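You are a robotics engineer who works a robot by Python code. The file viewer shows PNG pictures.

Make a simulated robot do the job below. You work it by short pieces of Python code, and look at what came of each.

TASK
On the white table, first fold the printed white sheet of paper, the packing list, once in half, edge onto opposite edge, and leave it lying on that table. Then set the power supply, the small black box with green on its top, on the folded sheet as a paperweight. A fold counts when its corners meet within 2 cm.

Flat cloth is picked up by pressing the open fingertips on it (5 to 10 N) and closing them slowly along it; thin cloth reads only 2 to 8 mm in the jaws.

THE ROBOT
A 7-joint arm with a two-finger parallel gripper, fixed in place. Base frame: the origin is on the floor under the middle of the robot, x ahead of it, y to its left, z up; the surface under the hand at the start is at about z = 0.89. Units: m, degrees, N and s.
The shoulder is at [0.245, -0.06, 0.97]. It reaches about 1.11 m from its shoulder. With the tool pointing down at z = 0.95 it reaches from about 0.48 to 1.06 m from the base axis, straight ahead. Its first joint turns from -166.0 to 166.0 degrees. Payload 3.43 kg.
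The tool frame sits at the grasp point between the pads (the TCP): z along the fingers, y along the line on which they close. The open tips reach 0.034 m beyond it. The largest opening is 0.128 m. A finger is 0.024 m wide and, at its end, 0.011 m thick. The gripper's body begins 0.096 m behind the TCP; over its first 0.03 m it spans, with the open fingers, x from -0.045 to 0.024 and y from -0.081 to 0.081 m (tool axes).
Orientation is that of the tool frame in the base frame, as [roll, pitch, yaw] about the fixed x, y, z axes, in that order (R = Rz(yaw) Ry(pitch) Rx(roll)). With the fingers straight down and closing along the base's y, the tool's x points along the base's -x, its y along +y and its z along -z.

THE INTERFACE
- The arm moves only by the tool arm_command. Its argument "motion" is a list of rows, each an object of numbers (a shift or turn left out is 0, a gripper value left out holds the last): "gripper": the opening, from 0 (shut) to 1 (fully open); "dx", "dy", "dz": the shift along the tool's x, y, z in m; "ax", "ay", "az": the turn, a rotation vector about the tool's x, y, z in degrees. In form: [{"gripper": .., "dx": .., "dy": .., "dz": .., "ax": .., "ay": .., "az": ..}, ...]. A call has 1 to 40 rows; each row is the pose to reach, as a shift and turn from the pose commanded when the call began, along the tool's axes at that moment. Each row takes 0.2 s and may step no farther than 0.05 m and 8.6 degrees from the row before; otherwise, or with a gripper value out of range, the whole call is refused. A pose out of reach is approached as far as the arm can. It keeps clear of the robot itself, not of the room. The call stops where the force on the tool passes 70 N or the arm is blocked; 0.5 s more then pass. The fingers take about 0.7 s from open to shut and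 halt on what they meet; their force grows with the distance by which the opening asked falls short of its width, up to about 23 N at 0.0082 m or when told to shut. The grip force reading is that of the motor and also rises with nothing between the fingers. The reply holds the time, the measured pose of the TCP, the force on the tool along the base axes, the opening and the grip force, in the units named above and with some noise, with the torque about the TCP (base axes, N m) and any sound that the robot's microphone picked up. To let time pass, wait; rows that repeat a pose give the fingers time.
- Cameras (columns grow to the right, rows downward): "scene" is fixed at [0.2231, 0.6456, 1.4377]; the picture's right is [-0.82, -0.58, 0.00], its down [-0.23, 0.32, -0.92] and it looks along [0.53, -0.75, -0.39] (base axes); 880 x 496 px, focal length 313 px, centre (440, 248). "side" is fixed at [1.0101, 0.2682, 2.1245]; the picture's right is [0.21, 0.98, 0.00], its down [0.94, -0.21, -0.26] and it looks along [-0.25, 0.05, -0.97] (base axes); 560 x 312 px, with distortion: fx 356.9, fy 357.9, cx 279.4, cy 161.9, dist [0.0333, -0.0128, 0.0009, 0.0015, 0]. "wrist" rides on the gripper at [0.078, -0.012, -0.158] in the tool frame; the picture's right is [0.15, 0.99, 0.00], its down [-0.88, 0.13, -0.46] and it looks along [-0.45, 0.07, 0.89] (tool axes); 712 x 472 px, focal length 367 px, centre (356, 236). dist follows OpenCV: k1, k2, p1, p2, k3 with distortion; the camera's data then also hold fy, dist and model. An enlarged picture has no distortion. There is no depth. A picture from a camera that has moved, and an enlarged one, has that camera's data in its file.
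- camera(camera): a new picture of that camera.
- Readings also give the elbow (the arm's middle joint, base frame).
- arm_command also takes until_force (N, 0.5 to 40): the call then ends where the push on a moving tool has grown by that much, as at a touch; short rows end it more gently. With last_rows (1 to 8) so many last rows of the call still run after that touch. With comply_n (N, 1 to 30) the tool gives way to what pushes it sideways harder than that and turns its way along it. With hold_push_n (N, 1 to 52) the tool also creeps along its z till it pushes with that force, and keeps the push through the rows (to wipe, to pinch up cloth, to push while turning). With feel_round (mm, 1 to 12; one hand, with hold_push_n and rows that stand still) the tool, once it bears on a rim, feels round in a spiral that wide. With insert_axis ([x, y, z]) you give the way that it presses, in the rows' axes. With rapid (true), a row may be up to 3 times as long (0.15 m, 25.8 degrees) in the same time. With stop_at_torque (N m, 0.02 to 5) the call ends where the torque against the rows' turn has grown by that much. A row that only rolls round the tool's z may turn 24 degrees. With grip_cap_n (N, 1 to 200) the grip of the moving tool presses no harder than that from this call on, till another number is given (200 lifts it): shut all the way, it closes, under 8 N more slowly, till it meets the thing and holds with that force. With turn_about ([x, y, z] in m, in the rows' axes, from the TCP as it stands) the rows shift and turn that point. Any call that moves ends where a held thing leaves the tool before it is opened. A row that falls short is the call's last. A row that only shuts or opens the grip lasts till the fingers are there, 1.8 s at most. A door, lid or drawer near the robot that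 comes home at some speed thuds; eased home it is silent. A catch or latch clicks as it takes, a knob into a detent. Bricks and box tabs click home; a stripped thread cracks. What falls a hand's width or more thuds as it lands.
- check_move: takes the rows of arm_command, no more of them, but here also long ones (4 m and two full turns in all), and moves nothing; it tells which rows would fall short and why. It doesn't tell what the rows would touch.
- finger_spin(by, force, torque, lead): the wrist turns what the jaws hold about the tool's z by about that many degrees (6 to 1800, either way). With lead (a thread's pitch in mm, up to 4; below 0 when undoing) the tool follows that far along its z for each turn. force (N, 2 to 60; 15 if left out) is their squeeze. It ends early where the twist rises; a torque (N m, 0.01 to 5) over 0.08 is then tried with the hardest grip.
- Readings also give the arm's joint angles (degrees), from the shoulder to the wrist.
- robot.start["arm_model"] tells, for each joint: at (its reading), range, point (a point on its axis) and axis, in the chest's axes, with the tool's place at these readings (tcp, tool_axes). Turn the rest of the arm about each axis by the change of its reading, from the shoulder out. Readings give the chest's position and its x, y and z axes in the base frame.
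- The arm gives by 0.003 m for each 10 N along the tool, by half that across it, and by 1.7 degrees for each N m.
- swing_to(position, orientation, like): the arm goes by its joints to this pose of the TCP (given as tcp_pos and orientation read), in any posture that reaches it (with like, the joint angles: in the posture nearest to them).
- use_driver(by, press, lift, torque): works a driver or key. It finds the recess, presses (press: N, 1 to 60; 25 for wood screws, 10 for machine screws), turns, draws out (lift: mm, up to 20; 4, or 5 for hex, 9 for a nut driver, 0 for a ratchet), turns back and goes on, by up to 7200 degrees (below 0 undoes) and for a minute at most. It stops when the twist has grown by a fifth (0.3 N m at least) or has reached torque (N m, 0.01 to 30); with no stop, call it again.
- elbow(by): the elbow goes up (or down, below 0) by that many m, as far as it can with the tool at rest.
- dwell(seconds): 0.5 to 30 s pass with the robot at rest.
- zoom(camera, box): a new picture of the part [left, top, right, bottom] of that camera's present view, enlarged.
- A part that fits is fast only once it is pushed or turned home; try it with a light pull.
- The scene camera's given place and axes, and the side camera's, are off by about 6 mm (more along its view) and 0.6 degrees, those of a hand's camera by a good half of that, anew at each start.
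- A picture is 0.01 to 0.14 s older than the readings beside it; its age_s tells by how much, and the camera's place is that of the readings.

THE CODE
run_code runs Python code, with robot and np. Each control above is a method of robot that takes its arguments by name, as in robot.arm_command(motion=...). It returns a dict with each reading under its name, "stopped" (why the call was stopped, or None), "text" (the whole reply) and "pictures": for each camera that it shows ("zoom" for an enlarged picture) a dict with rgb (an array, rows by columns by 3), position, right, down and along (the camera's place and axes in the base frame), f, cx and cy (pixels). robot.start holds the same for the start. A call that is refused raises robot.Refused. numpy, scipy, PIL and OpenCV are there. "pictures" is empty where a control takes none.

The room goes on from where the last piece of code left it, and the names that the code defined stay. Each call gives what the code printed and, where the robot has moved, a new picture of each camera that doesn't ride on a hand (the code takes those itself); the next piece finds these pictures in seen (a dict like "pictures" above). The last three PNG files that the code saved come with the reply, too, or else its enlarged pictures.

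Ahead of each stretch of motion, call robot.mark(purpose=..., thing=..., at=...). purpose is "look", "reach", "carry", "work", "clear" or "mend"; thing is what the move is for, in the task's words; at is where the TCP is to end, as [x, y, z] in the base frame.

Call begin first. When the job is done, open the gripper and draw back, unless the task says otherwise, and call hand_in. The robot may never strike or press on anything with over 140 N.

Request:
begin()

```text
The code runs in /workdir/runs/start0.
time_s: 0.0
tcp_pos: [0.471, 0.3905, 1.1605]
orientation: [179.9, -0.3, 180.0]
force: [-0.6, 0.4, -0.7]
ft_torque: [-0.02, -0.04, 0.01]
opening: 0.1282
grasp_force: 0.0
joint angles: [-62.4, 6.2, 5.2, 89.7, 9.6, 83.7, 58.0]
elbow: [0.2843, 0.0231, 1.4197]
chest position: [0.2587, -0.0008, 0.9666]
chest axes: [[0.9999, -0.0003, -0.0137], [0.0003, 1.0, 0.0], [0.0137, 0.0, 0.9999]]
at 0 s; pictures: scene, side
```

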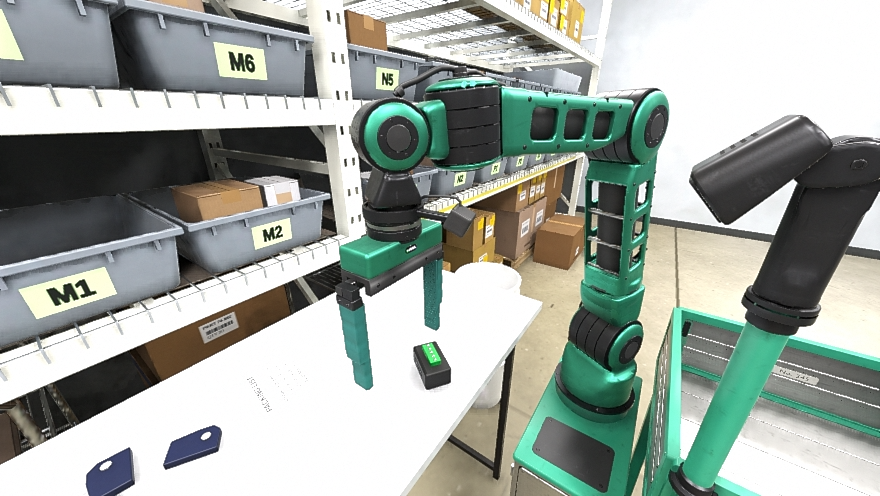

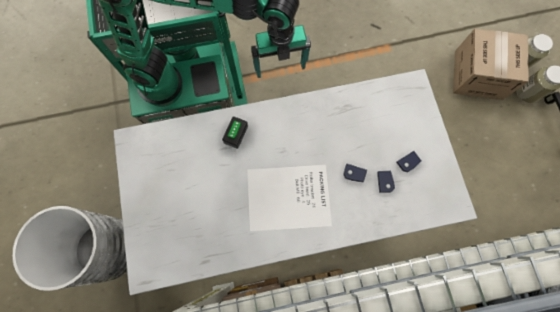

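```python
from PIL import Image
print(robot.start.keys())
print(robot.start['arm_model'])
for k,v in robot.start['pictures'].items():
    print(k,{a:b for a,b in v.items() if a!='rgb'})
z1=robot.zoom(camera='side',box=[230,140,370,250])
z2=robot.zoom(camera='side',box=[200,100,280,165])
w=robot.camera(camera='wrist')
for n,z in (('z1',z1),('z2',z2)):
    p=z['pictures']['zoom']; print({a:b for a,b in p.items() if a!='rgb'},p['rgb'].shape)
    Image.fromarray(p['rgb']).save(n+'.png')
p=w['pictures']['wrist']; print({a:b for a,b in p.items() if a!='rgb'},p['rgb'].shape)
Image.fromarray(p['rgb']).save('w.png')
```

```text
dict_keys(['stopped', 'text', 'time_s', 'tcp_pos', 'orientation', 'force', 'ft_torque', 'opening', 'grasp_force', 'joint angles', 'elbow', 'chest position', 'chest axes', 'pictures', 'arm_model'])
{'at': [-62.38, 6.19, 5.18, 89.66, 9.57, 83.75, 58.04], 'range': [[-164.0, 164.0], [-84.0, 118.0], [-147.0, 147.0], [2.0, 147.0], [-84.0, 84.0], [-115.0, 115.0], [-172.0, 172.0]], 'point': [[-0.0112, -0.06, -0.1465], [-0.0133, -0.06, 0.0035], [-0.0083, -0.047, 0.1395], [0.0191, 0.0216, 0.4526], [0.1415, 0.3177, 0.4633], [0.1872, 0.3904, 0.4551], [0.1888, 0.3906, 0.3851]], 'axis': [[0.0137, 0.0, -0.9999], [-0.886, 0.4636, -0.0121], [0.0364, 0.0955, 0.9948], [-0.9241, 0.3822, -0.0029], [-0.0341, -0.09, -0.9954], [-0.8479, 0.5298, -0.0189], [0.0237, 0.0024, -0.9997]], 'slides': [False, False, False, False, False, False, False], 'tcp': [0.1931, 0.391, 0.2042], 'tool_axes': [[-0.9997, 0.0006, -0.0237], [0.0005, 1.0, 0.0024], [0.0237, 0.0024, -0.9997]]}
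scene {'position': array([0.2231, 0.6456, 1.4377]), 'right': array([-0.8158, -0.5784,  0.    ]), 'down': array([-0.2271,  0.3203, -0.9197]), 'along': array([ 0.5319, -0.7503, -0.3926]), 'f': 312.9, 'cx': 440.0, 'cy': 248.0, 'age_s': 0.057}
wrist {'position': array([0.3925, 0.3789, 1.3198]), 'right': array([-0.1446,  0.9894,  0.0034]), 'down': array([0.8826, 0.1274, 0.4525]), 'along': array([ 0.4473,  0.0685, -0.8917]), 'f': 366.7, 'cx': 356.0, 'cy': 236.0, 'age_s': 0.042}
side {'position': array([1.0101, 0.2682, 2.1245]), 'right': array([0.2125, 0.9772, 0.    ]), 'down': array([ 0.9441, -0.2054, -0.2578]), 'along': array([-0.2519,  0.0548, -0.9662]), 'f': 356.9, 'cx': 279.4, 'cy': 161.9, 'fy': 357.9, 'dist': array([ 0.0333, -0.0128,  0.0009,  0.0015,  0.    ]), 'model': 'radial', 'age_s': 0.041}
{'position': array([1.0101, 0.2682, 2.1245]), 'right': array([0.2125, 0.9772, 0.    ]), 'down': array([ 0.9441, -0.2054, -0.2578]), 'along': array([-0.2519,  0.0548, -0.9662]), 'f': 1017.1, 'cx': 221.7, 'cy': 62.1, 'age_s': 0.041} (312, 560, 3)
{'position': array([1.0101, 0.2682, 2.1245]), 'right': array([0.2125, 0.9772, 0.    ]), 'down': array([ 0.9441, -0.2054, -0.2578]), 'along': array([-0.2519,  0.0548, -0.9662]), 'f': 1716.2, 'cx': 469.4, 'cy': 296.7, 'age_s': 0.041} (312, 560, 3)
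{'position': array([0.3925, 0.3789, 1.3198]), 'right': array([-0.1446,  0.9894,  0.0034]), 'down': array([0.8826, 0.1274, 0.4525]), 'along': array([ 0.4473,  0.0685, -0.8917]), 'f': 366.7, 'cx': 356.0, 'cy': 236.0, 'age_s': 0.042} (472, 712, 3)
at 0 s; pictures: z1.png, z2.png, w.png
```

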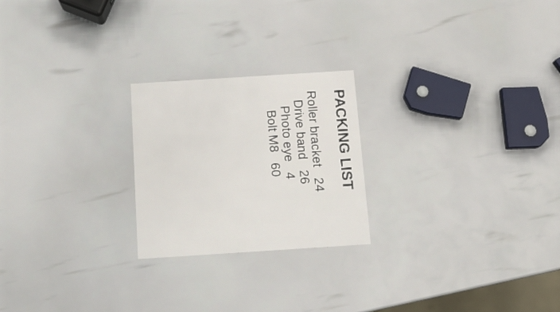

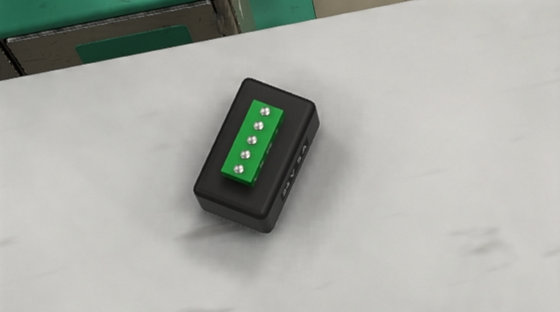

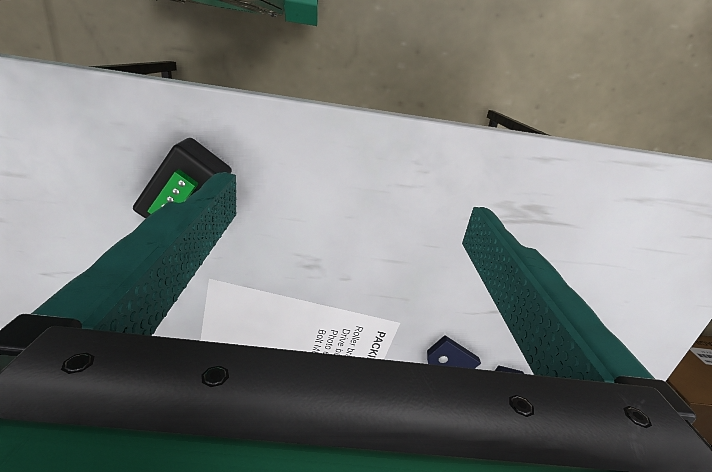

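```python
import cv2
from scipy.spatial.transform import Rotation as Rot
def ray(p,u,v):
    if 'dist' in p:
        K=np.array([[p['f'],0,p['cx']],[0,p['fy'],p['cy']],[0,0,1]])
        x,y=cv2.undistortPoints(np.array([[[u,v]]],float),K,np.array(p['dist']))[0,0]
    else:
        x=(u-p['cx'])/p['f'];y=(v-p['cy'])/p['f']
    d=np.array(p['along'])+x*np.array(p['right'])+y*np.array(p['down'])
    return np.array(p['position']),d/np.linalg.norm(d)
def onz(p,u,v,z=0.89):
    o,d=ray(p,u,v); return o+d*(z-o[2])/d[2]
def proj(p,X):
    r=np.array(X)-p['position']; x=r@p['right']/(r@p['along']); y=r@p['down']/(r@p['along'])
    if 'dist' in p:
        K=np.array([[p['f'],0,p['cx']],[0,p['fy'],p['cy']],[0,0,1]])
        return cv2.projectPoints(np.array([[x,y,1.]]),np.zeros(3),np.zeros(3),K,np.array(p['dist']))[0][0,0]
    return np.array([p['cx']+p['f']*x,p['cy']+p['f']*y])
def tri(*obs):
    A=np.zeros((3,3));b=np.zeros(3);R=[]
    for p,u,v in obs:
        o,d=ray(p,u,v);M=np.eye(3)-np.outer(d,d);A+=M;b+=M@o;R.append((M,o))
    X=np.linalg.solve(A,b);return X,[round(np.linalg.norm(M@(X-o)),4) for M,o in R]
np.set_printoptions(precision=4,suppress=True)
Z1=z1['pictures']['zoom'];Z2=z2['pictures']['zoom'];W0=w['pictures']['wrist'];S0=robot.start['pictures']['side'];C0=robot.start['pictures']['scene']
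cs=[onz(Z1,*q) for q in [(131,84),(353.5,70.5),(370.5,243.5),(138,258.5)]]
for i in range(4): print(cs[i],np.linalg.norm(cs[i]-cs[(i+1)%4]))
print(tri((Z1,131,84),(W0,209,279)),tri((Z1,353.5,70.5),(W0,400,323)))
print(onz(W0,209,279),onz(W0,400,323))
print('table',[onz(S0,*q) for q in [(114,130),(425,69),(477,218),(130,294)]])
print(tri((S0,114,130),(C0,543,301)))
z3=robot.zoom(camera='scene',box=[190,300,470,460])
Image.fromarray(z3['pictures']['zoom']['rgb']).save('z3.png')
z4=robot.zoom(camera='scene',box=[395,330,475,400])
Image.fromarray(z4['pictures']['zoom']['rgb']).save('z4.png')
z5=robot.zoom(camera='wrist',box=[180,240,420,400])
Image.fromarray(z5['pictures']['zoom']['rgb']).save('z5.png')
```

```text
[0.6918 0.2215 0.89  ] 0.27904679873360777
[0.734  0.4973 0.89  ] 0.2146404176684806
[0.9462 0.4647 0.89  ] 0.2789992855327021
[0.9043 0.1889 0.89  ] 0.21493472851132767
(array([0.6951, 0.2225, 0.902 ]), [np.float64(0.0006), np.float64(0.0006)]) (array([0.7359, 0.4957, 0.8987]), [np.float64(0.0), np.float64(0.0)])
[0.704  0.2187 0.89  ] [0.743  0.4981 0.89  ]
table [array([ 0.4423, -0.2262,  0.89  ]), array([0.4485, 0.9584, 0.89  ]), array([1.0228, 0.9523, 0.89  ]), array([ 1.016 , -0.2282,  0.89  ])]
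(array([ 0.4449, -0.2238,  0.8986]), [np.float64(0.0015), np.float64(0.0015)])
at 0 s; pictures: z3.png, z4.png, z5.png
```

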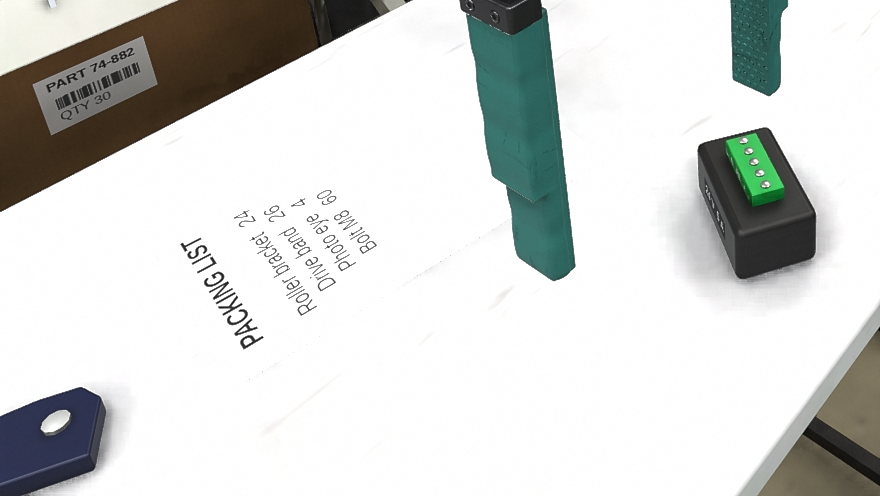

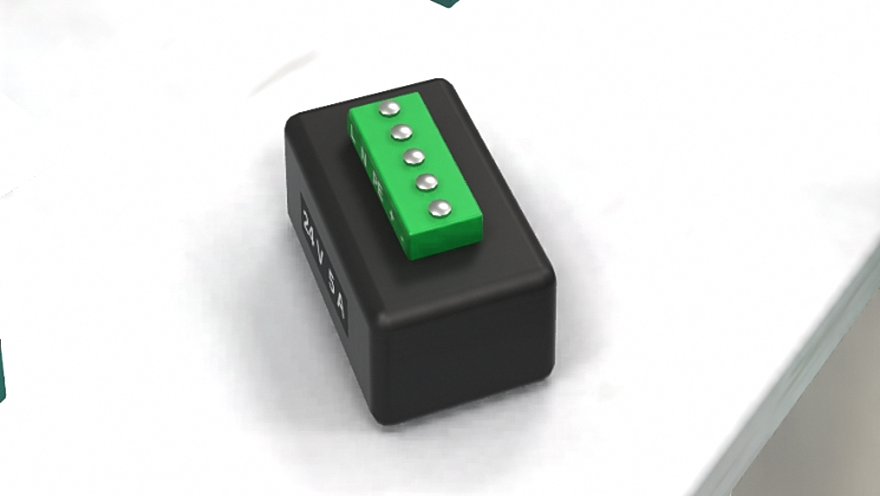

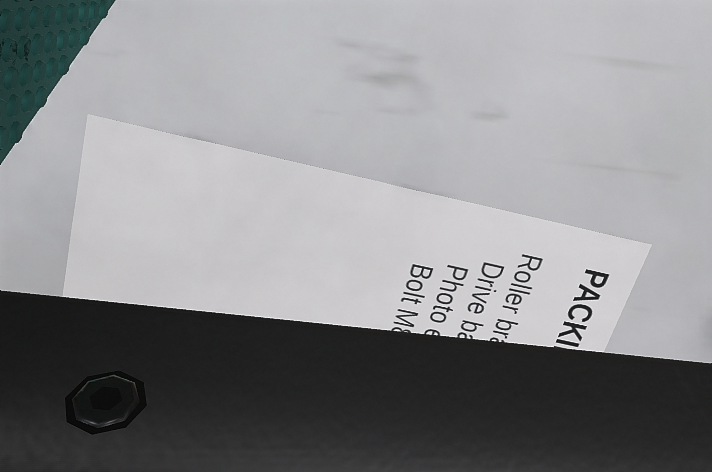

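```python
def stretch(a,lo=None,hi=None):
    g=a.astype(float)
    lo=np.percentile(g,2) if lo is None else lo; hi=np.percentile(g,99.5) if hi is None else hi
    return np.clip((g-lo)/(hi-lo)*255,0,255).astype(np.uint8)
def zavg(cam,box,n=4):
    ps=[robot.zoom(camera=cam,box=box)['pictures']['zoom'] for _ in range(n)]
    p=dict(ps[0]);p['rgb']=np.mean([q['rgb'] for q in ps],0).round().astype(np.uint8);return p
a=zavg('scene',[200,320,400,440]);Image.fromarray(stretch(a['rgb'],225,255)).save('a.png')
b=zavg('wrist',[195,250,315,330]);Image.fromarray(stretch(b['rgb'],160,215)).save('b.png')
c=zavg('side',[240,158,340,238]);Image.fromarray(stretch(c['rgb'],170,235)).save('c.png')
Z4=z4['pictures']['zoom']
sc=[((264.5,111.5),(440,208)),((258.5,125.5),(426.5,182)),((252,140),(413.5,157)),((245,155),(401,132)),((238.5,169.5),(389,108))]
for s,t in sc: print(tri((Z2,*s),(Z4,*t)))
```

```text
(array([0.5367, 0.2196, 0.9503]), [np.float64(0.0015), np.float64(0.0015)])
(array([0.5465, 0.2134, 0.9506]), [np.float64(0.0014), np.float64(0.0014)])
(array([0.5565, 0.2067, 0.9506]), [np.float64(0.0014), np.float64(0.0014)])
(array([0.5667, 0.1997, 0.9504]), [np.float64(0.0014), np.float64(0.0014)])
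(array([0.5766, 0.1931, 0.9505]), [np.float64(0.0014), np.float64(0.0014)])
at 0 s; pictures: a.png, b.png, c.png
```

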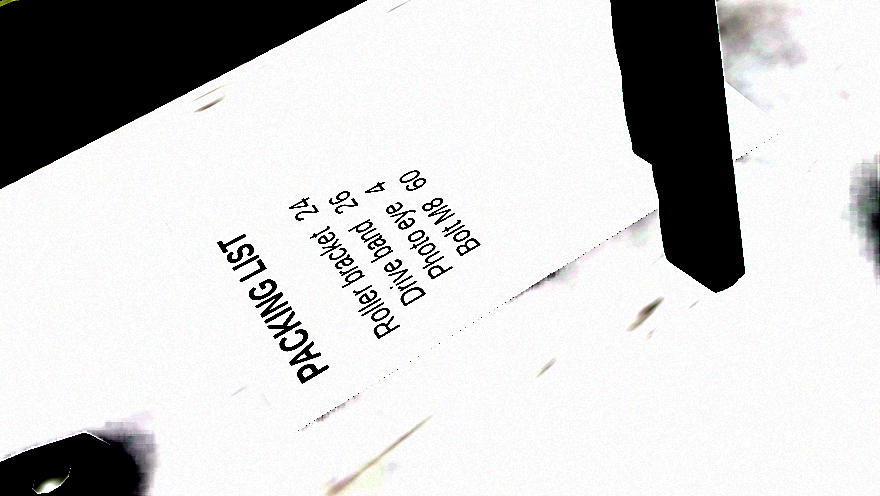

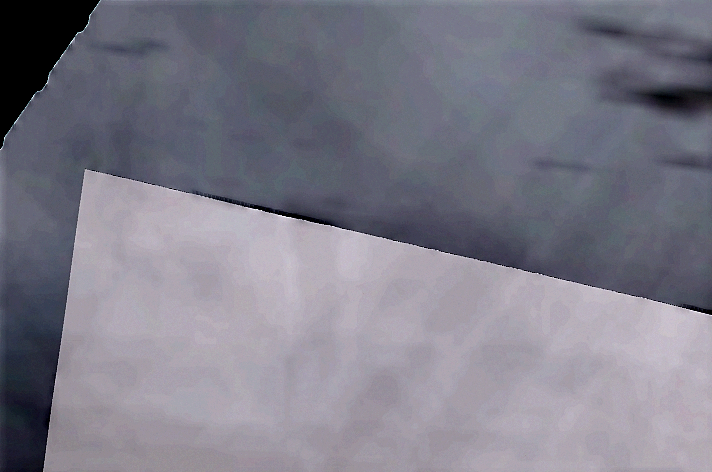

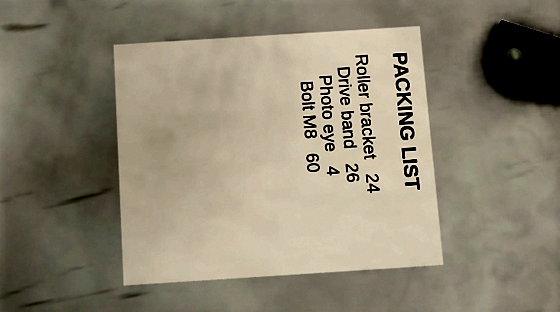

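```python
from scipy.spatial.transform import Slerp
def RfromE(e): return Rot.from_euler('xyz',e,degrees=True)
ST={'p':np.array(robot.start['tcp_pos']),'R':RfromE(robot.start['orientation']),'last':robot.start}
def rows_from(poses,p0=None,R0=None):
    p0=ST['p'] if p0 is None else p0; R0=ST['R'] if R0 is None else R0
    rows=[]
    for p,R,g in poses:
        d=R0.inv().apply(np.array(p)-p0); a=(R0.inv()*R).as_rotvec(degrees=True)
        r=dict(dx=float(d[0]),dy=float(d[1]),dz=float(d[2]),ax=float(a[0]),ay=float(a[1]),az=float(a[2]))
        if g is not None: r['gripper']=float(np.clip(g,0,1))
        rows.append(r)
    return rows
def show(r):
    print({k:r.get(k) for k in ('stopped','time_s','tcp_pos','orientation','force','ft_torque','opening','grasp_force','joint angles')})
def go(poses,sync=False,**kw):
    r=robot.arm_command(motion=rows_from(poses),**kw)
    ST['last']=r
    if r['stopped'] or sync:
        ST['p']=np.array(r['tcp_pos']);ST['R']=RfromE(r['orientation']) if r['stopped'] and False else poses[-1][1]
    else:
        ST['p']=np.array(poses[-1][0]);ST['R']=poses[-1][1]
    show(r);return r
def Rtool(ydir,tilt=0):
    # tool y along ydir (horizontal); tilt>0: fingers point toward +ydir
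    y=np.array([ydir[0],ydir[1],0.]);y/=np.linalg.norm(y);z=np.array([0,0,-1.])
    t=np.radians(tilt);z2=np.cos(t)*z+np.sin(t)*y;y2=np.cos(t)*y-np.sin(t)*z
    return Rot.from_matrix(np.c_[np.cross(y2,z2),y2,z2])
cs=np.array(cs)
u=(cs[1]-cs[0]+cs[2]-cs[3]);u/=np.linalg.norm(u);v=np.array([u[1],-u[0],0])
A=(cs[0]+cs[3])/2+[0.005,0,0];B=(cs[1]+cs[2])/2+[0.005,0,0]
print(u,v,A,B)
up=np.array([0,0,1.])
for name,ps in [('B',[(B-0.03*u+up*0.12,Rtool(u),.5),(B-0.03*u+up*0.034,Rtool(u),.5),(B+0.0*u+up*0.034,Rtool(u),.5),((A+B)/2+up*0.15,Rtool(u,25),0),(A+up*0.04,Rtool(u,60),0),(A+up*0.04-0.03*u,Rtool(u,70),0)]),
                ('Btilt',[(B-0.03*u+up*0.12,Rtool(u,-10),.5),(B-0.03*u+up*0.034,Rtool(u,-10),.5),(B-0.03*u+up*0.034,Rtool(u,-20),.5)]),
                ('A',[(A+0.03*u+up*0.12,Rtool(u),.5),(A+0.03*u+up*0.034,Rtool(u),.5),((A+B)/2+up*0.15,Rtool(u,-25),0),(B+up*0.04,Rtool(u,-50),0)]),
                ('crease',[((A+B)/2+0.1*v+up*0.034,Rtool(u),0)])]:
    print(name,robot.check_move(motion=rows_from(ps))['text'])
```

```text
[0.1506 0.9886 0.    ] [ 0.9886 -0.1506  0.    ] [0.8031 0.2052 0.89  ] [0.8451 0.481  0.89  ]
B every row is in reach
Btilt every row is in reach
A would fall short: row 4 (row 4: joint 6 at its end (1 is at the shoulder); short by 0.146 m and 21.0 degrees; no clear posture reaches the last pose from here)
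crease every row is in reach
at 0 s; pictures: scene, side
```

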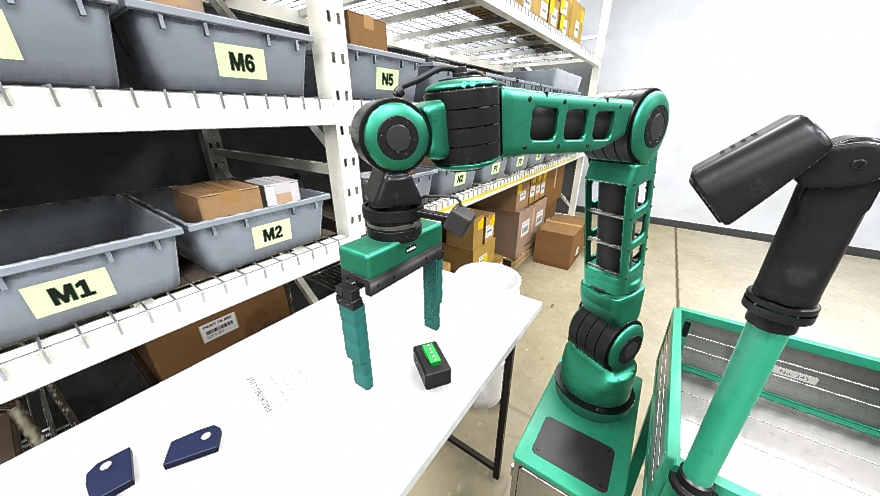

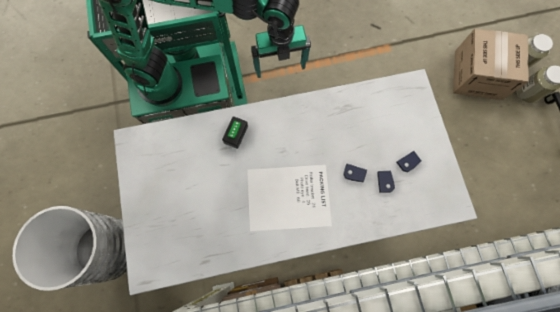

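```python
GMAX=0.128
def ease(t): return 0.5-0.5*np.cos(np.pi*t)
def bez(P,t):
    P=[np.array(p,float) for p in P]
    while len(P)>1: P=[a+(b-a)*t for a,b in zip(P[:-1],P[1:])]
    return P[0]
def path(ctrl,R1,n,g0=None,g1=None):
    sl=Slerp([0,1],Rot.concatenate([ST['R'],R1]));out=[]
    for i in range(1,n+1):
        s=ease(i/n)
        out.append((bez([ST['p']]+list(ctrl),s),sl(s),None if g1 is None else g0+(g1-g0)*s))
    return out
def cam(c,name=None):
    p=robot.camera(camera=c)['pictures'][c]
    if name: Image.fromarray(p['rgb']).save(name)
    return p
G=B-0.043*u; G[2]=0.975
robot.mark(purpose='reach',thing='packing list',at=[float(G[0]),float(G[1]),0.926])
r=go(path([G+[-0.05,-0.005,0.13],G],Rtool(u),16,1.0,0.07/GMAX))
W1=cam('wrist','w.png')
```

```text
{'stopped': None, 'time_s': 4.3, 'tcp_pos': [0.836, 0.4392, 0.9792], 'orientation': [180.0, 0.0, 171.3], 'force': [-0.2, 0.5, -0.5], 'ft_torque': [0.02, 0.04, -0.03], 'opening': 0.0722, 'grasp_force': 0.0, 'joint angles': [-41.4, 45.5, -0.1, 52.9, 2.6, 81.0, 47.4]}
at 4 s; pictures: scene, side, w.png
```

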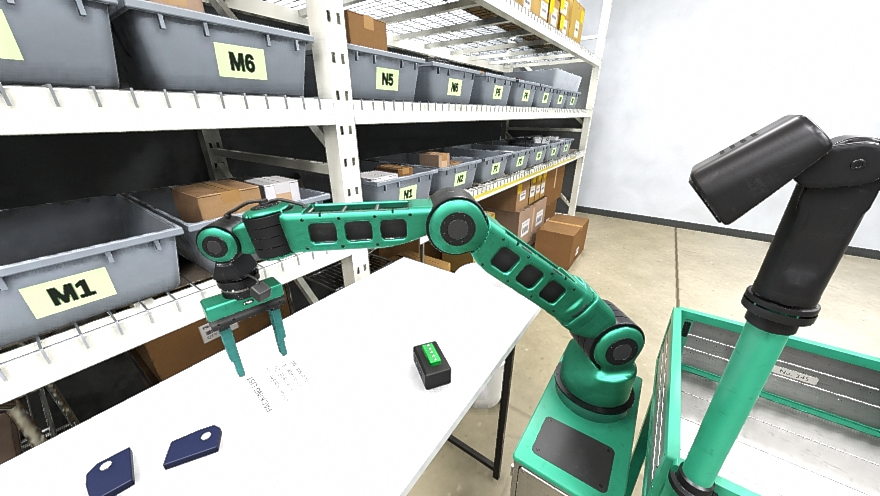

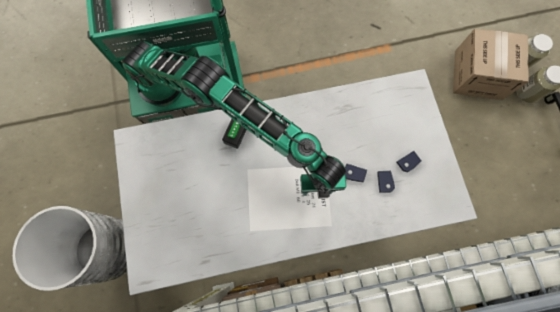

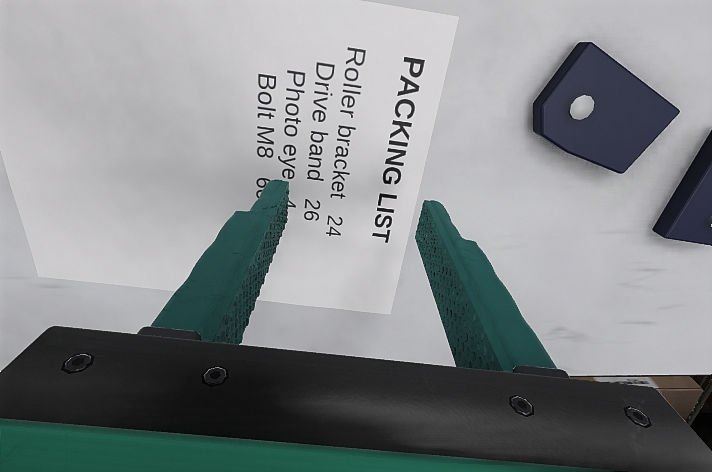

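```python
print({a:b for a,b in W1.items() if a!='rgb'})
print(tri((W1,459,16.5),(W0,400,323)))
for z in (0.89,0.895,0.9):
    q=[onz(W1,*t,z=z) for t in [(459,16.5),(390.5,314),(38.5,276)]]
    print(z,q,np.linalg.norm(q[0]-q[1]),np.linalg.norm(q[2]-q[1]), np.linalg.norm(onz(W0,209,279,z)-onz(W0,400,323,z)))
tp=np.array(r['tcp_pos']);Rm=RfromE(r['orientation'])
for s in (-1,1):
    for x in (-.012,.012): print(s,x,proj(W1,tp+Rm.apply([x,s*r['opening']/2,0.034])))
zz=robot.zoom(camera='wrist',box=[240,140,480,300])['pictures']['zoom'];Image.fromarray(zz['rgb']).save('a.png')
print(r['text'])
```

```text
{'position': array([0.7574, 0.438 , 1.1371]), 'right': array([ 0.004 ,  1.    , -0.0008]), 'down': array([ 0.8901, -0.0031,  0.4557]), 'along': array([ 0.4557, -0.0026, -0.8901]), 'f': 366.7, 'cx': 356.0, 'cy': 236.0, 'age_s': 0.041}
(array([0.7414, 0.4973, 0.892 ]), [np.float64(0.0003), np.float64(0.0003)])
0.89 [array([0.7413, 0.4975, 0.89  ]), array([0.9584, 0.4663, 0.89  ]), array([0.9191, 0.1823, 0.89  ])] 0.21942170908975667 0.2866660935298937 0.28217518457649565
0.895 [array([0.7416, 0.4963, 0.895 ]), array([0.9544, 0.4657, 0.895 ]), array([0.9158, 0.1875, 0.895 ])] 0.2149817716334686 0.28086548459565863 0.2788925509727673
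0.9 [array([0.7419, 0.4951, 0.9   ]), array([0.9503, 0.4651, 0.9   ]), array([0.9125, 0.1927, 0.9   ])] 0.21054183417718053 0.2750648756614236 0.27560991736903884
-1 -0.012 [293.368  215.5755]
-1 0.012 [296.48  175.496]
1 -0.012 [416.8913 232.2771]
1 0.012 [426.4944 194.0283]
time_s: 4.3
tcp_pos: [0.836, 0.4392, 0.9792]
orientation: [180.0, 0.0, 171.3]
force: [-0.2, 0.5, -0.5]
ft_torque: [0.02, 0.04, -0.03]
opening: 0.0722
grasp_force: 0.0
joint angles: [-41.4, 45.5, -0.1, 52.9, 2.6, 81.0, 47.4]
elbow: [0.5117, 0.1746, 1.2609]
joints allow a turn about the tool's z of: [190.0, -290.0]
chest position: [0.2588, -0.0008, 0.9666]
chest axes: [[0.9999, -0.0002, -0.0137], [0.0002, 1.0, 0.0], [0.0137, 0.0, 0.9999]]
at 4 s; pictures: a.png
```

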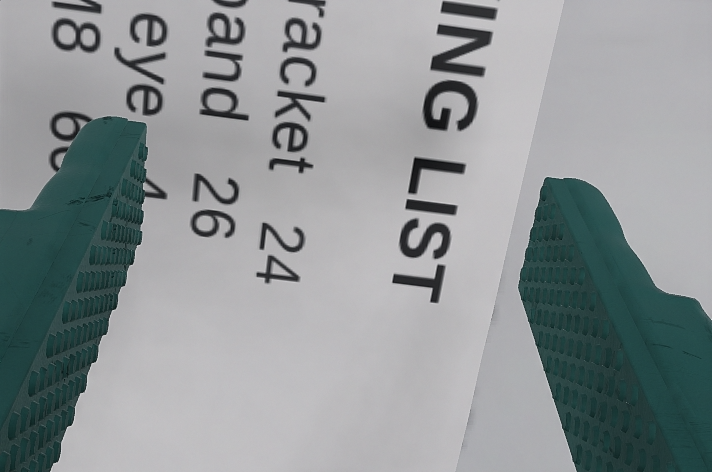

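```python
ST['p']=np.array(r['tcp_pos'])
G=np.array([0.839,0.441,0.928])
robot.mark(purpose='reach',thing='packing list',at=G.tolist())
Rd=Rtool(u)
ps=[(np.array([0.838,0.4404,0.965]),Rd,None)]+[(np.array([G[0],G[1],z]),Rd,None) for z in (0.95,0.94,0.936,0.933,0.931,0.929,0.927,0.925,0.923,0.921,0.919)]
r=go(ps,until_force=3)
print(r['text'])
W2=cam('wrist','w.png')
zz=robot.zoom(camera='wrist',box=[240,140,480,300])['pictures']['zoom'];Image.fromarray(zz['rgb']).save('a.png')
```

```text
{'stopped': "stopped in row 11: the force on the tool changed by as much as was asked; the commanded pose now lies on the row's line, as far along as the tool got", 'time_s': 7.9, 'tcp_pos': [0.8402, 0.44, 0.9248], 'orientation': [180.0, -0.1, 171.3], 'force': [-0.8, -0.2, 0.3], 'ft_torque': [0.02, 0.0, -0.01], 'opening': 0.0691, 'grasp_force': 0.0, 'joint angles': [-40.9, 47.5, 0.4, 56.9, 2.9, 75.1, 47.0]}
time_s: 7.9
tcp_pos: [0.8402, 0.44, 0.9248]
orientation: [180.0, -0.1, 171.3]
force: [-0.8, -0.2, 0.3]
ft_torque: [0.02, 0.0, -0.01]
opening: 0.0691
grasp_force: 0.0
joint angles: [-40.9, 47.5, 0.4, 56.9, 2.9, 75.1, 47.0]
elbow: [0.5208, 0.1767, 1.2463]
joints allow a turn about the tool's z of: [190.0, -290.0]
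chest position: [0.2588, -0.0008, 0.9665]
chest axes: [[0.9999, -0.0002, -0.0138], [0.0002, 1.0, 0.0], [0.0138, 0.0, 0.9999]]
stopped in row 11: the force on the tool changed by as much as was asked; the commanded pose now lies on the row's line, as far along as the tool got
at 8 s; pictures: scene, side, w.png, a.png
```

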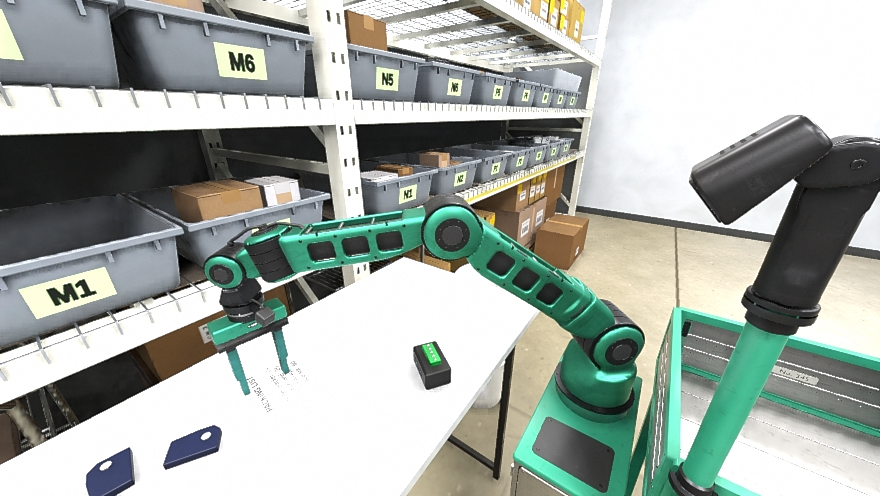

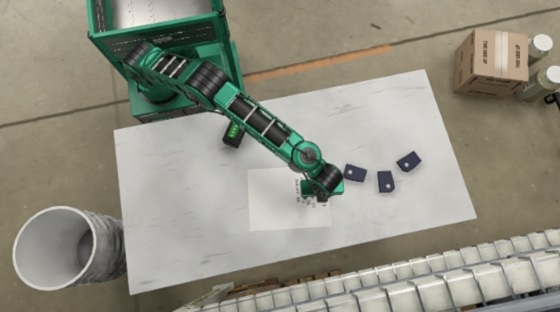

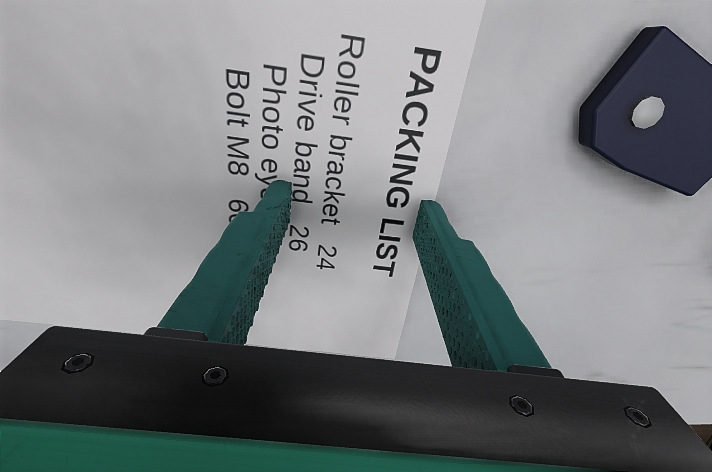

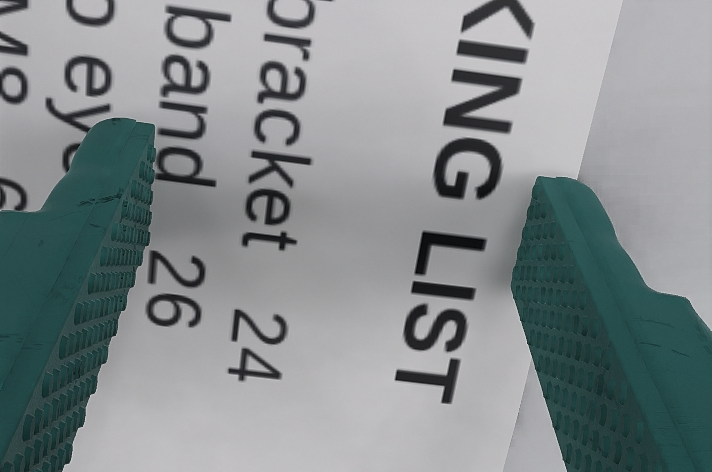

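```python
robot.mark(purpose='reach',thing='packing list',at=ST['p'].tolist())
p=ST['p'].copy()
ps=[(p,Rd,None)]*4+[(p,Rd,g/GMAX) for g in np.arange(0.066,0.033,-0.004)]
r=go(ps,sync=True,hold_push_n=7)
print(r['text'])
W3=cam('wrist','w.png')
zz=robot.zoom(camera='side',box=[240,150,360,240])['pictures']['zoom'];Image.fromarray(zz['rgb']).save('a.png')
zz=robot.zoom(camera='scene',box=[190,320,390,440])['pictures']['zoom'];Image.fromarray(zz['rgb']).save('b.png')
```

```text
{'stopped': None, 'time_s': 12.7, 'tcp_pos': [0.8402, 0.4411, 0.9238], 'orientation': [180.0, 0.3, 171.3], 'force': [-0.9, -1.9, 7.1], 'ft_torque': [0.06, 0.03, 0.02], 'opening': 0.033, 'grasp_force': 0.0, 'joint angles': [-41.2, 47.3, 0.2, 57.1, 3.1, 74.7, 46.9]}
time_s: 12.7
tcp_pos: [0.8402, 0.4411, 0.9238]
orientation: [180.0, 0.3, 171.3]
force: [-0.9, -1.9, 7.1]
mean force: [0.27, -0.08, 6.91]
ft_torque: [0.06, 0.03, 0.02]
opening: 0.033
grasp_force: 0.0
joint angles: [-41.2, 47.3, 0.2, 57.1, 3.1, 74.7, 46.9]
elbow: [0.5184, 0.1789, 1.247]
joints allow a turn about the tool's z of: [190.0, -290.0]
chest position: [0.2586, -0.0009, 0.9666]
chest axes: [[0.9999, -0.0001, -0.0135], [0.0001, 1.0, 0.0001], [0.0135, -0.0001, 0.9999]]
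at 13 s; pictures: scene, side, w.png, a.png, b.png
```

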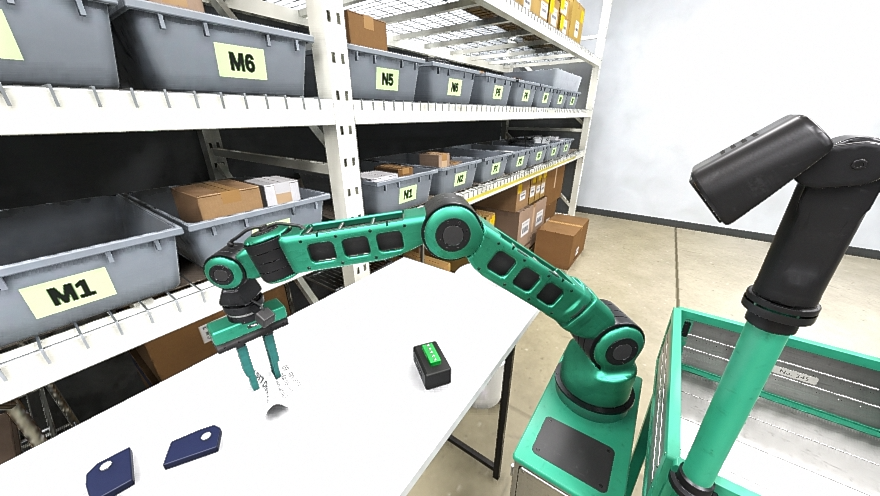

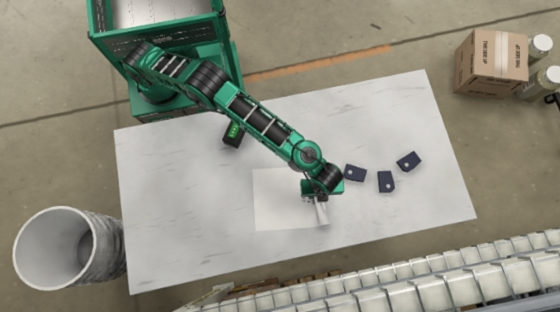

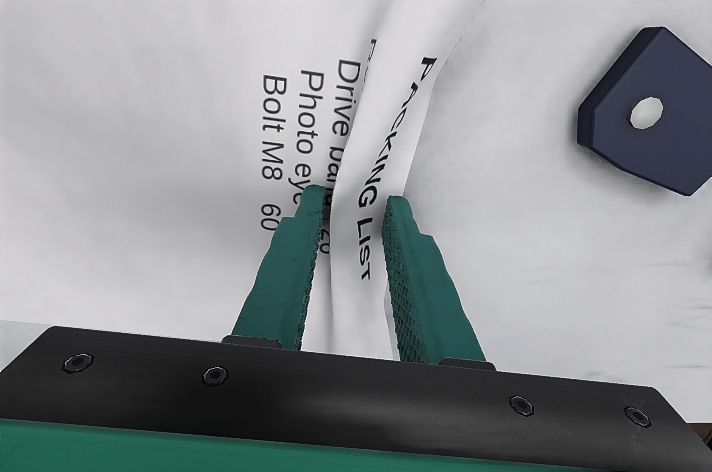

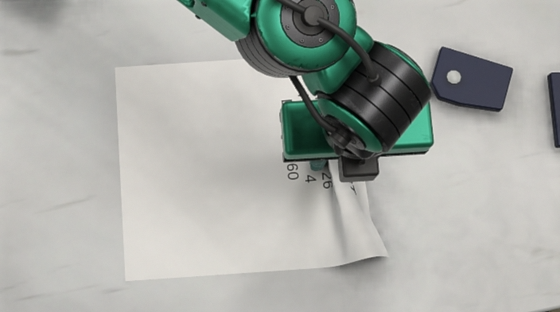

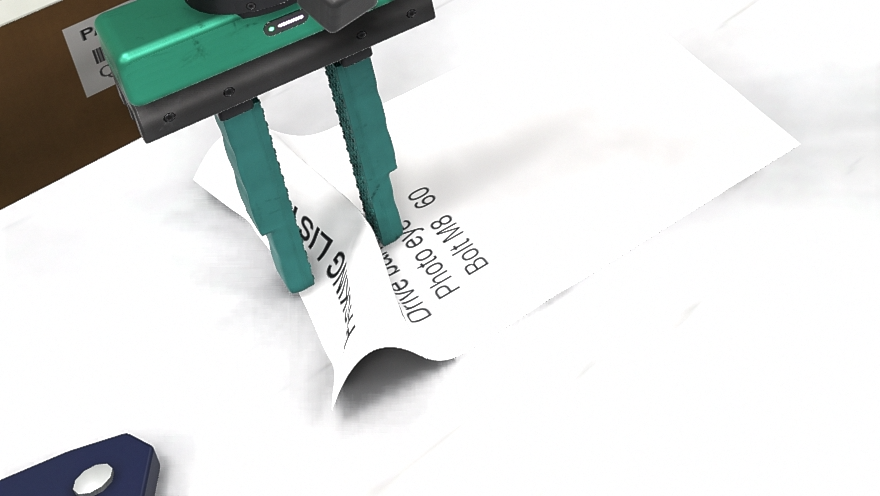

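```python
def zoom(c,box,name=None):
    p=robot.zoom(camera=c,box=box)['pictures']['zoom']
    if name: Image.fromarray(p['rgb']).save(name)
    return p
p=ST['p'].copy()
ps=[(p,Rd,g/GMAX) for g in (0.029,0.025,0.021,0.017,0.013)]
r=go(ps,sync=True,hold_push_n=7)
W3=cam('wrist','w.png')
zoom('side',[240,150,360,240],'a.png');zoom('scene',[190,320,390,440],'b.png');
```

```text
{'stopped': None, 'time_s': 15.1, 'tcp_pos': [0.8401, 0.4413, 0.9238], 'orientation': [-179.9, 0.2, 171.3], 'force': [1.5, 0.3, 7.8], 'ft_torque': [-0.01, 0.03, 0.02], 'opening': 0.0131, 'grasp_force': 0.4, 'joint angles': [-41.2, 47.4, 0.2, 57.0, 3.2, 74.9, 46.9]}
at 15 s; pictures: scene, side, w.png, a.png, b.png
```

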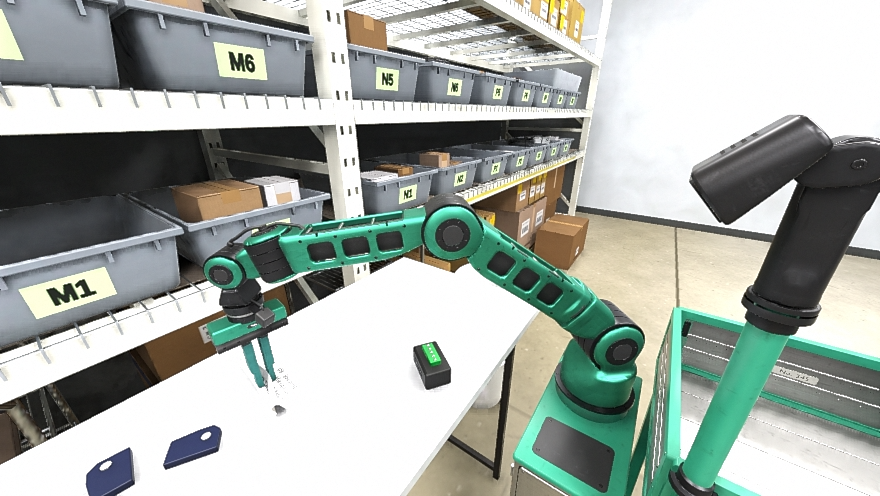

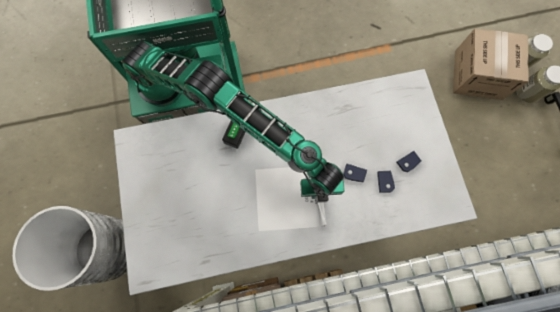

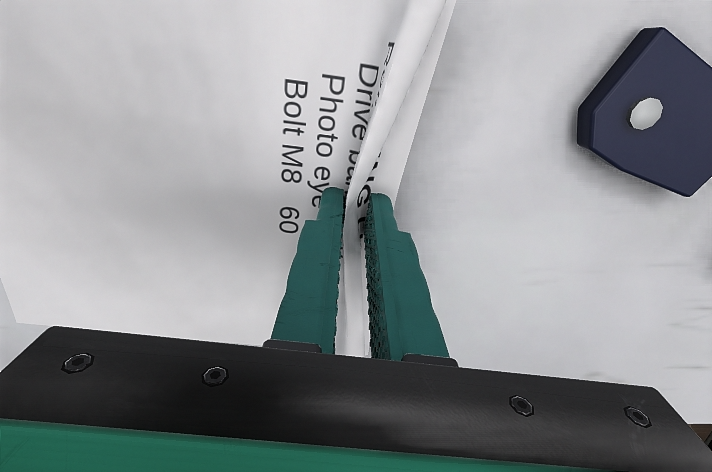

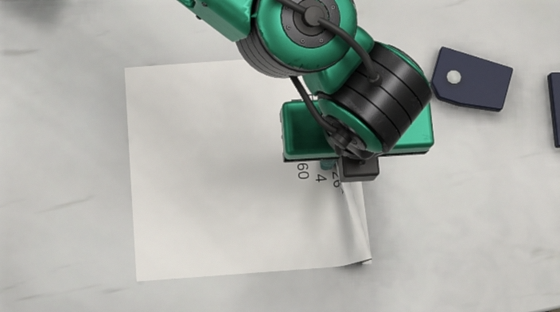

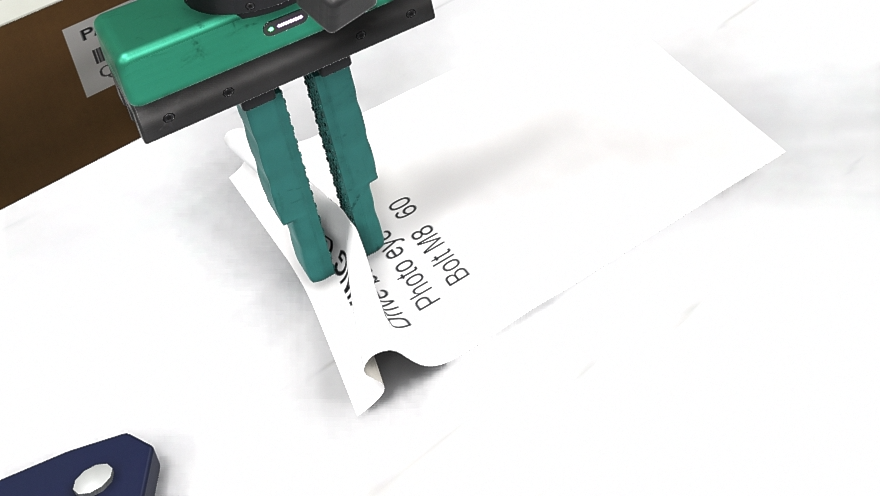

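```python
p=ST['p'].copy()
ps=[(p,Rd,g/GMAX) for g in (0.009,0.005,0.0,0.0)]
r=go(ps,sync=True,hold_push_n=5)
W3=cam('wrist','w.png')
SZ0=zoom('side',[240,150,360,240],'a.png');zoom('scene',[190,320,390,440],'b.png');
```

```text
{'stopped': None, 'time_s': 17.4, 'tcp_pos': [0.8401, 0.4408, 0.9238], 'orientation': [179.9, -0.1, 171.5], 'force': [0.4, 1.2, 4.2], 'ft_torque': [0.07, -0.03, 0.02], 'opening': 0.0018, 'grasp_force': 22.3, 'joint angles': [-41.0, 47.4, 0.5, 57.0, 3.1, 74.9, 46.8]}
at 17 s; pictures: scene, side, w.png, a.png, b.png
```

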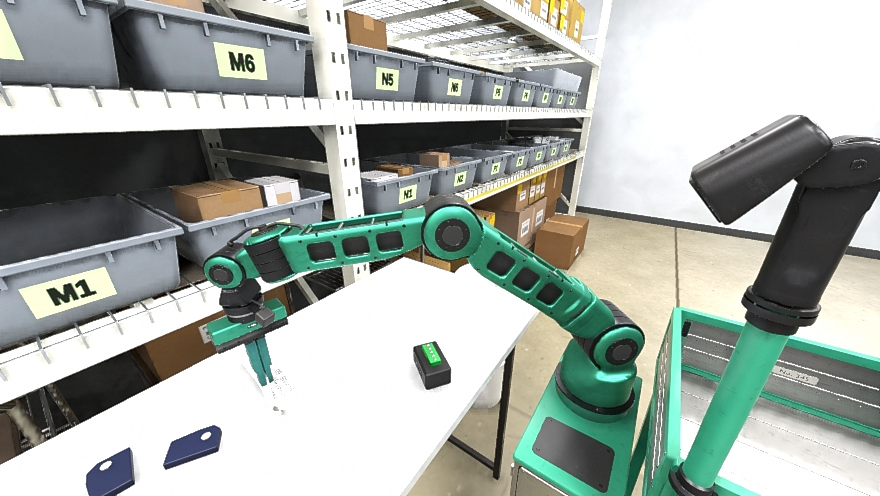

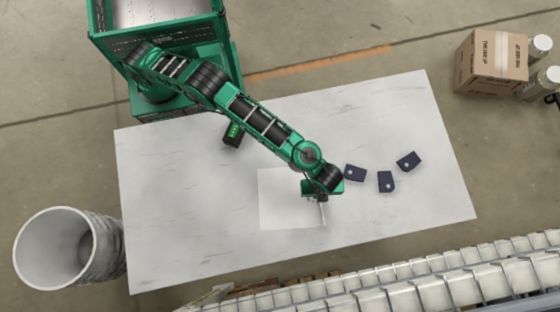

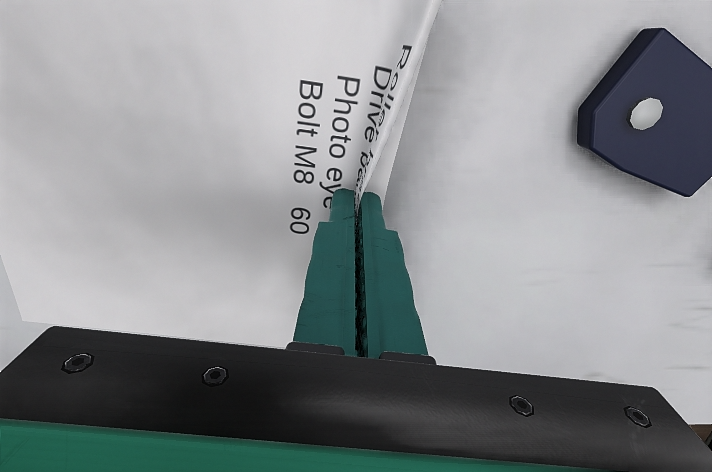

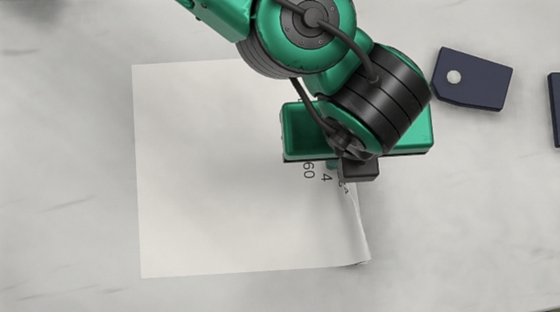

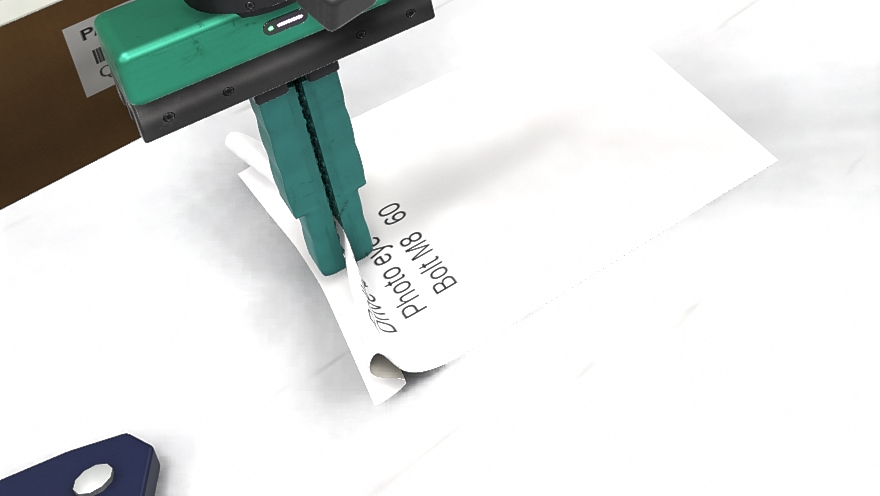

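```python
a0=onz(SZ0,131.5,65);a1=onz(SZ0,141.5,278)
print(a0,a1,(a0-cs[0])@u,(a1-cs[3])@u,(a0-cs[0])@v)
G=np.array([0.8401,0.4408,0.890])   # tip point of the pinch on the table
def tippose(s,h,tilt=0,g=None,lat=0.0):
    R=Rtool(u,tilt);return (G+s*u+lat*v+h*up-R.apply([0,0,0.034]),R,g)
ps=[tippose(*bez([(0,0),(-0.005,0.055),(-0.045,0.09)],ease(i/10))) for i in range(1,11)]
robot.mark(purpose='work',thing='packing list',at=ps[-1][0].tolist())
r=go(ps,sync=True)
W4=cam('wrist','w.png')
SZ=zoom('side',[240,150,360,240],'a.png');CZ=zoom('scene',[190,310,390,430],'b.png');
```

```text
[0.696  0.2557 0.89  ] [0.9087 0.223  0.89  ] 0.03447638672961849 0.03439712415677043 -0.001026972691098556
{'stopped': None, 'time_s': 19.6, 'tcp_pos': [0.832, 0.3972, 1.013], 'orientation': [-180.0, -0.1, 171.4], 'force': [-1.1, -0.5, 0.1], 'ft_torque': [0.0, 0.0, 0.05], 'opening': 0.0018, 'grasp_force': 22.5, 'joint angles': [-39.0, 40.0, 0.0, 58.2, 2.6, 81.1, 45.0]}
at 20 s; pictures: scene, side, w.png, a.png, b.png
```

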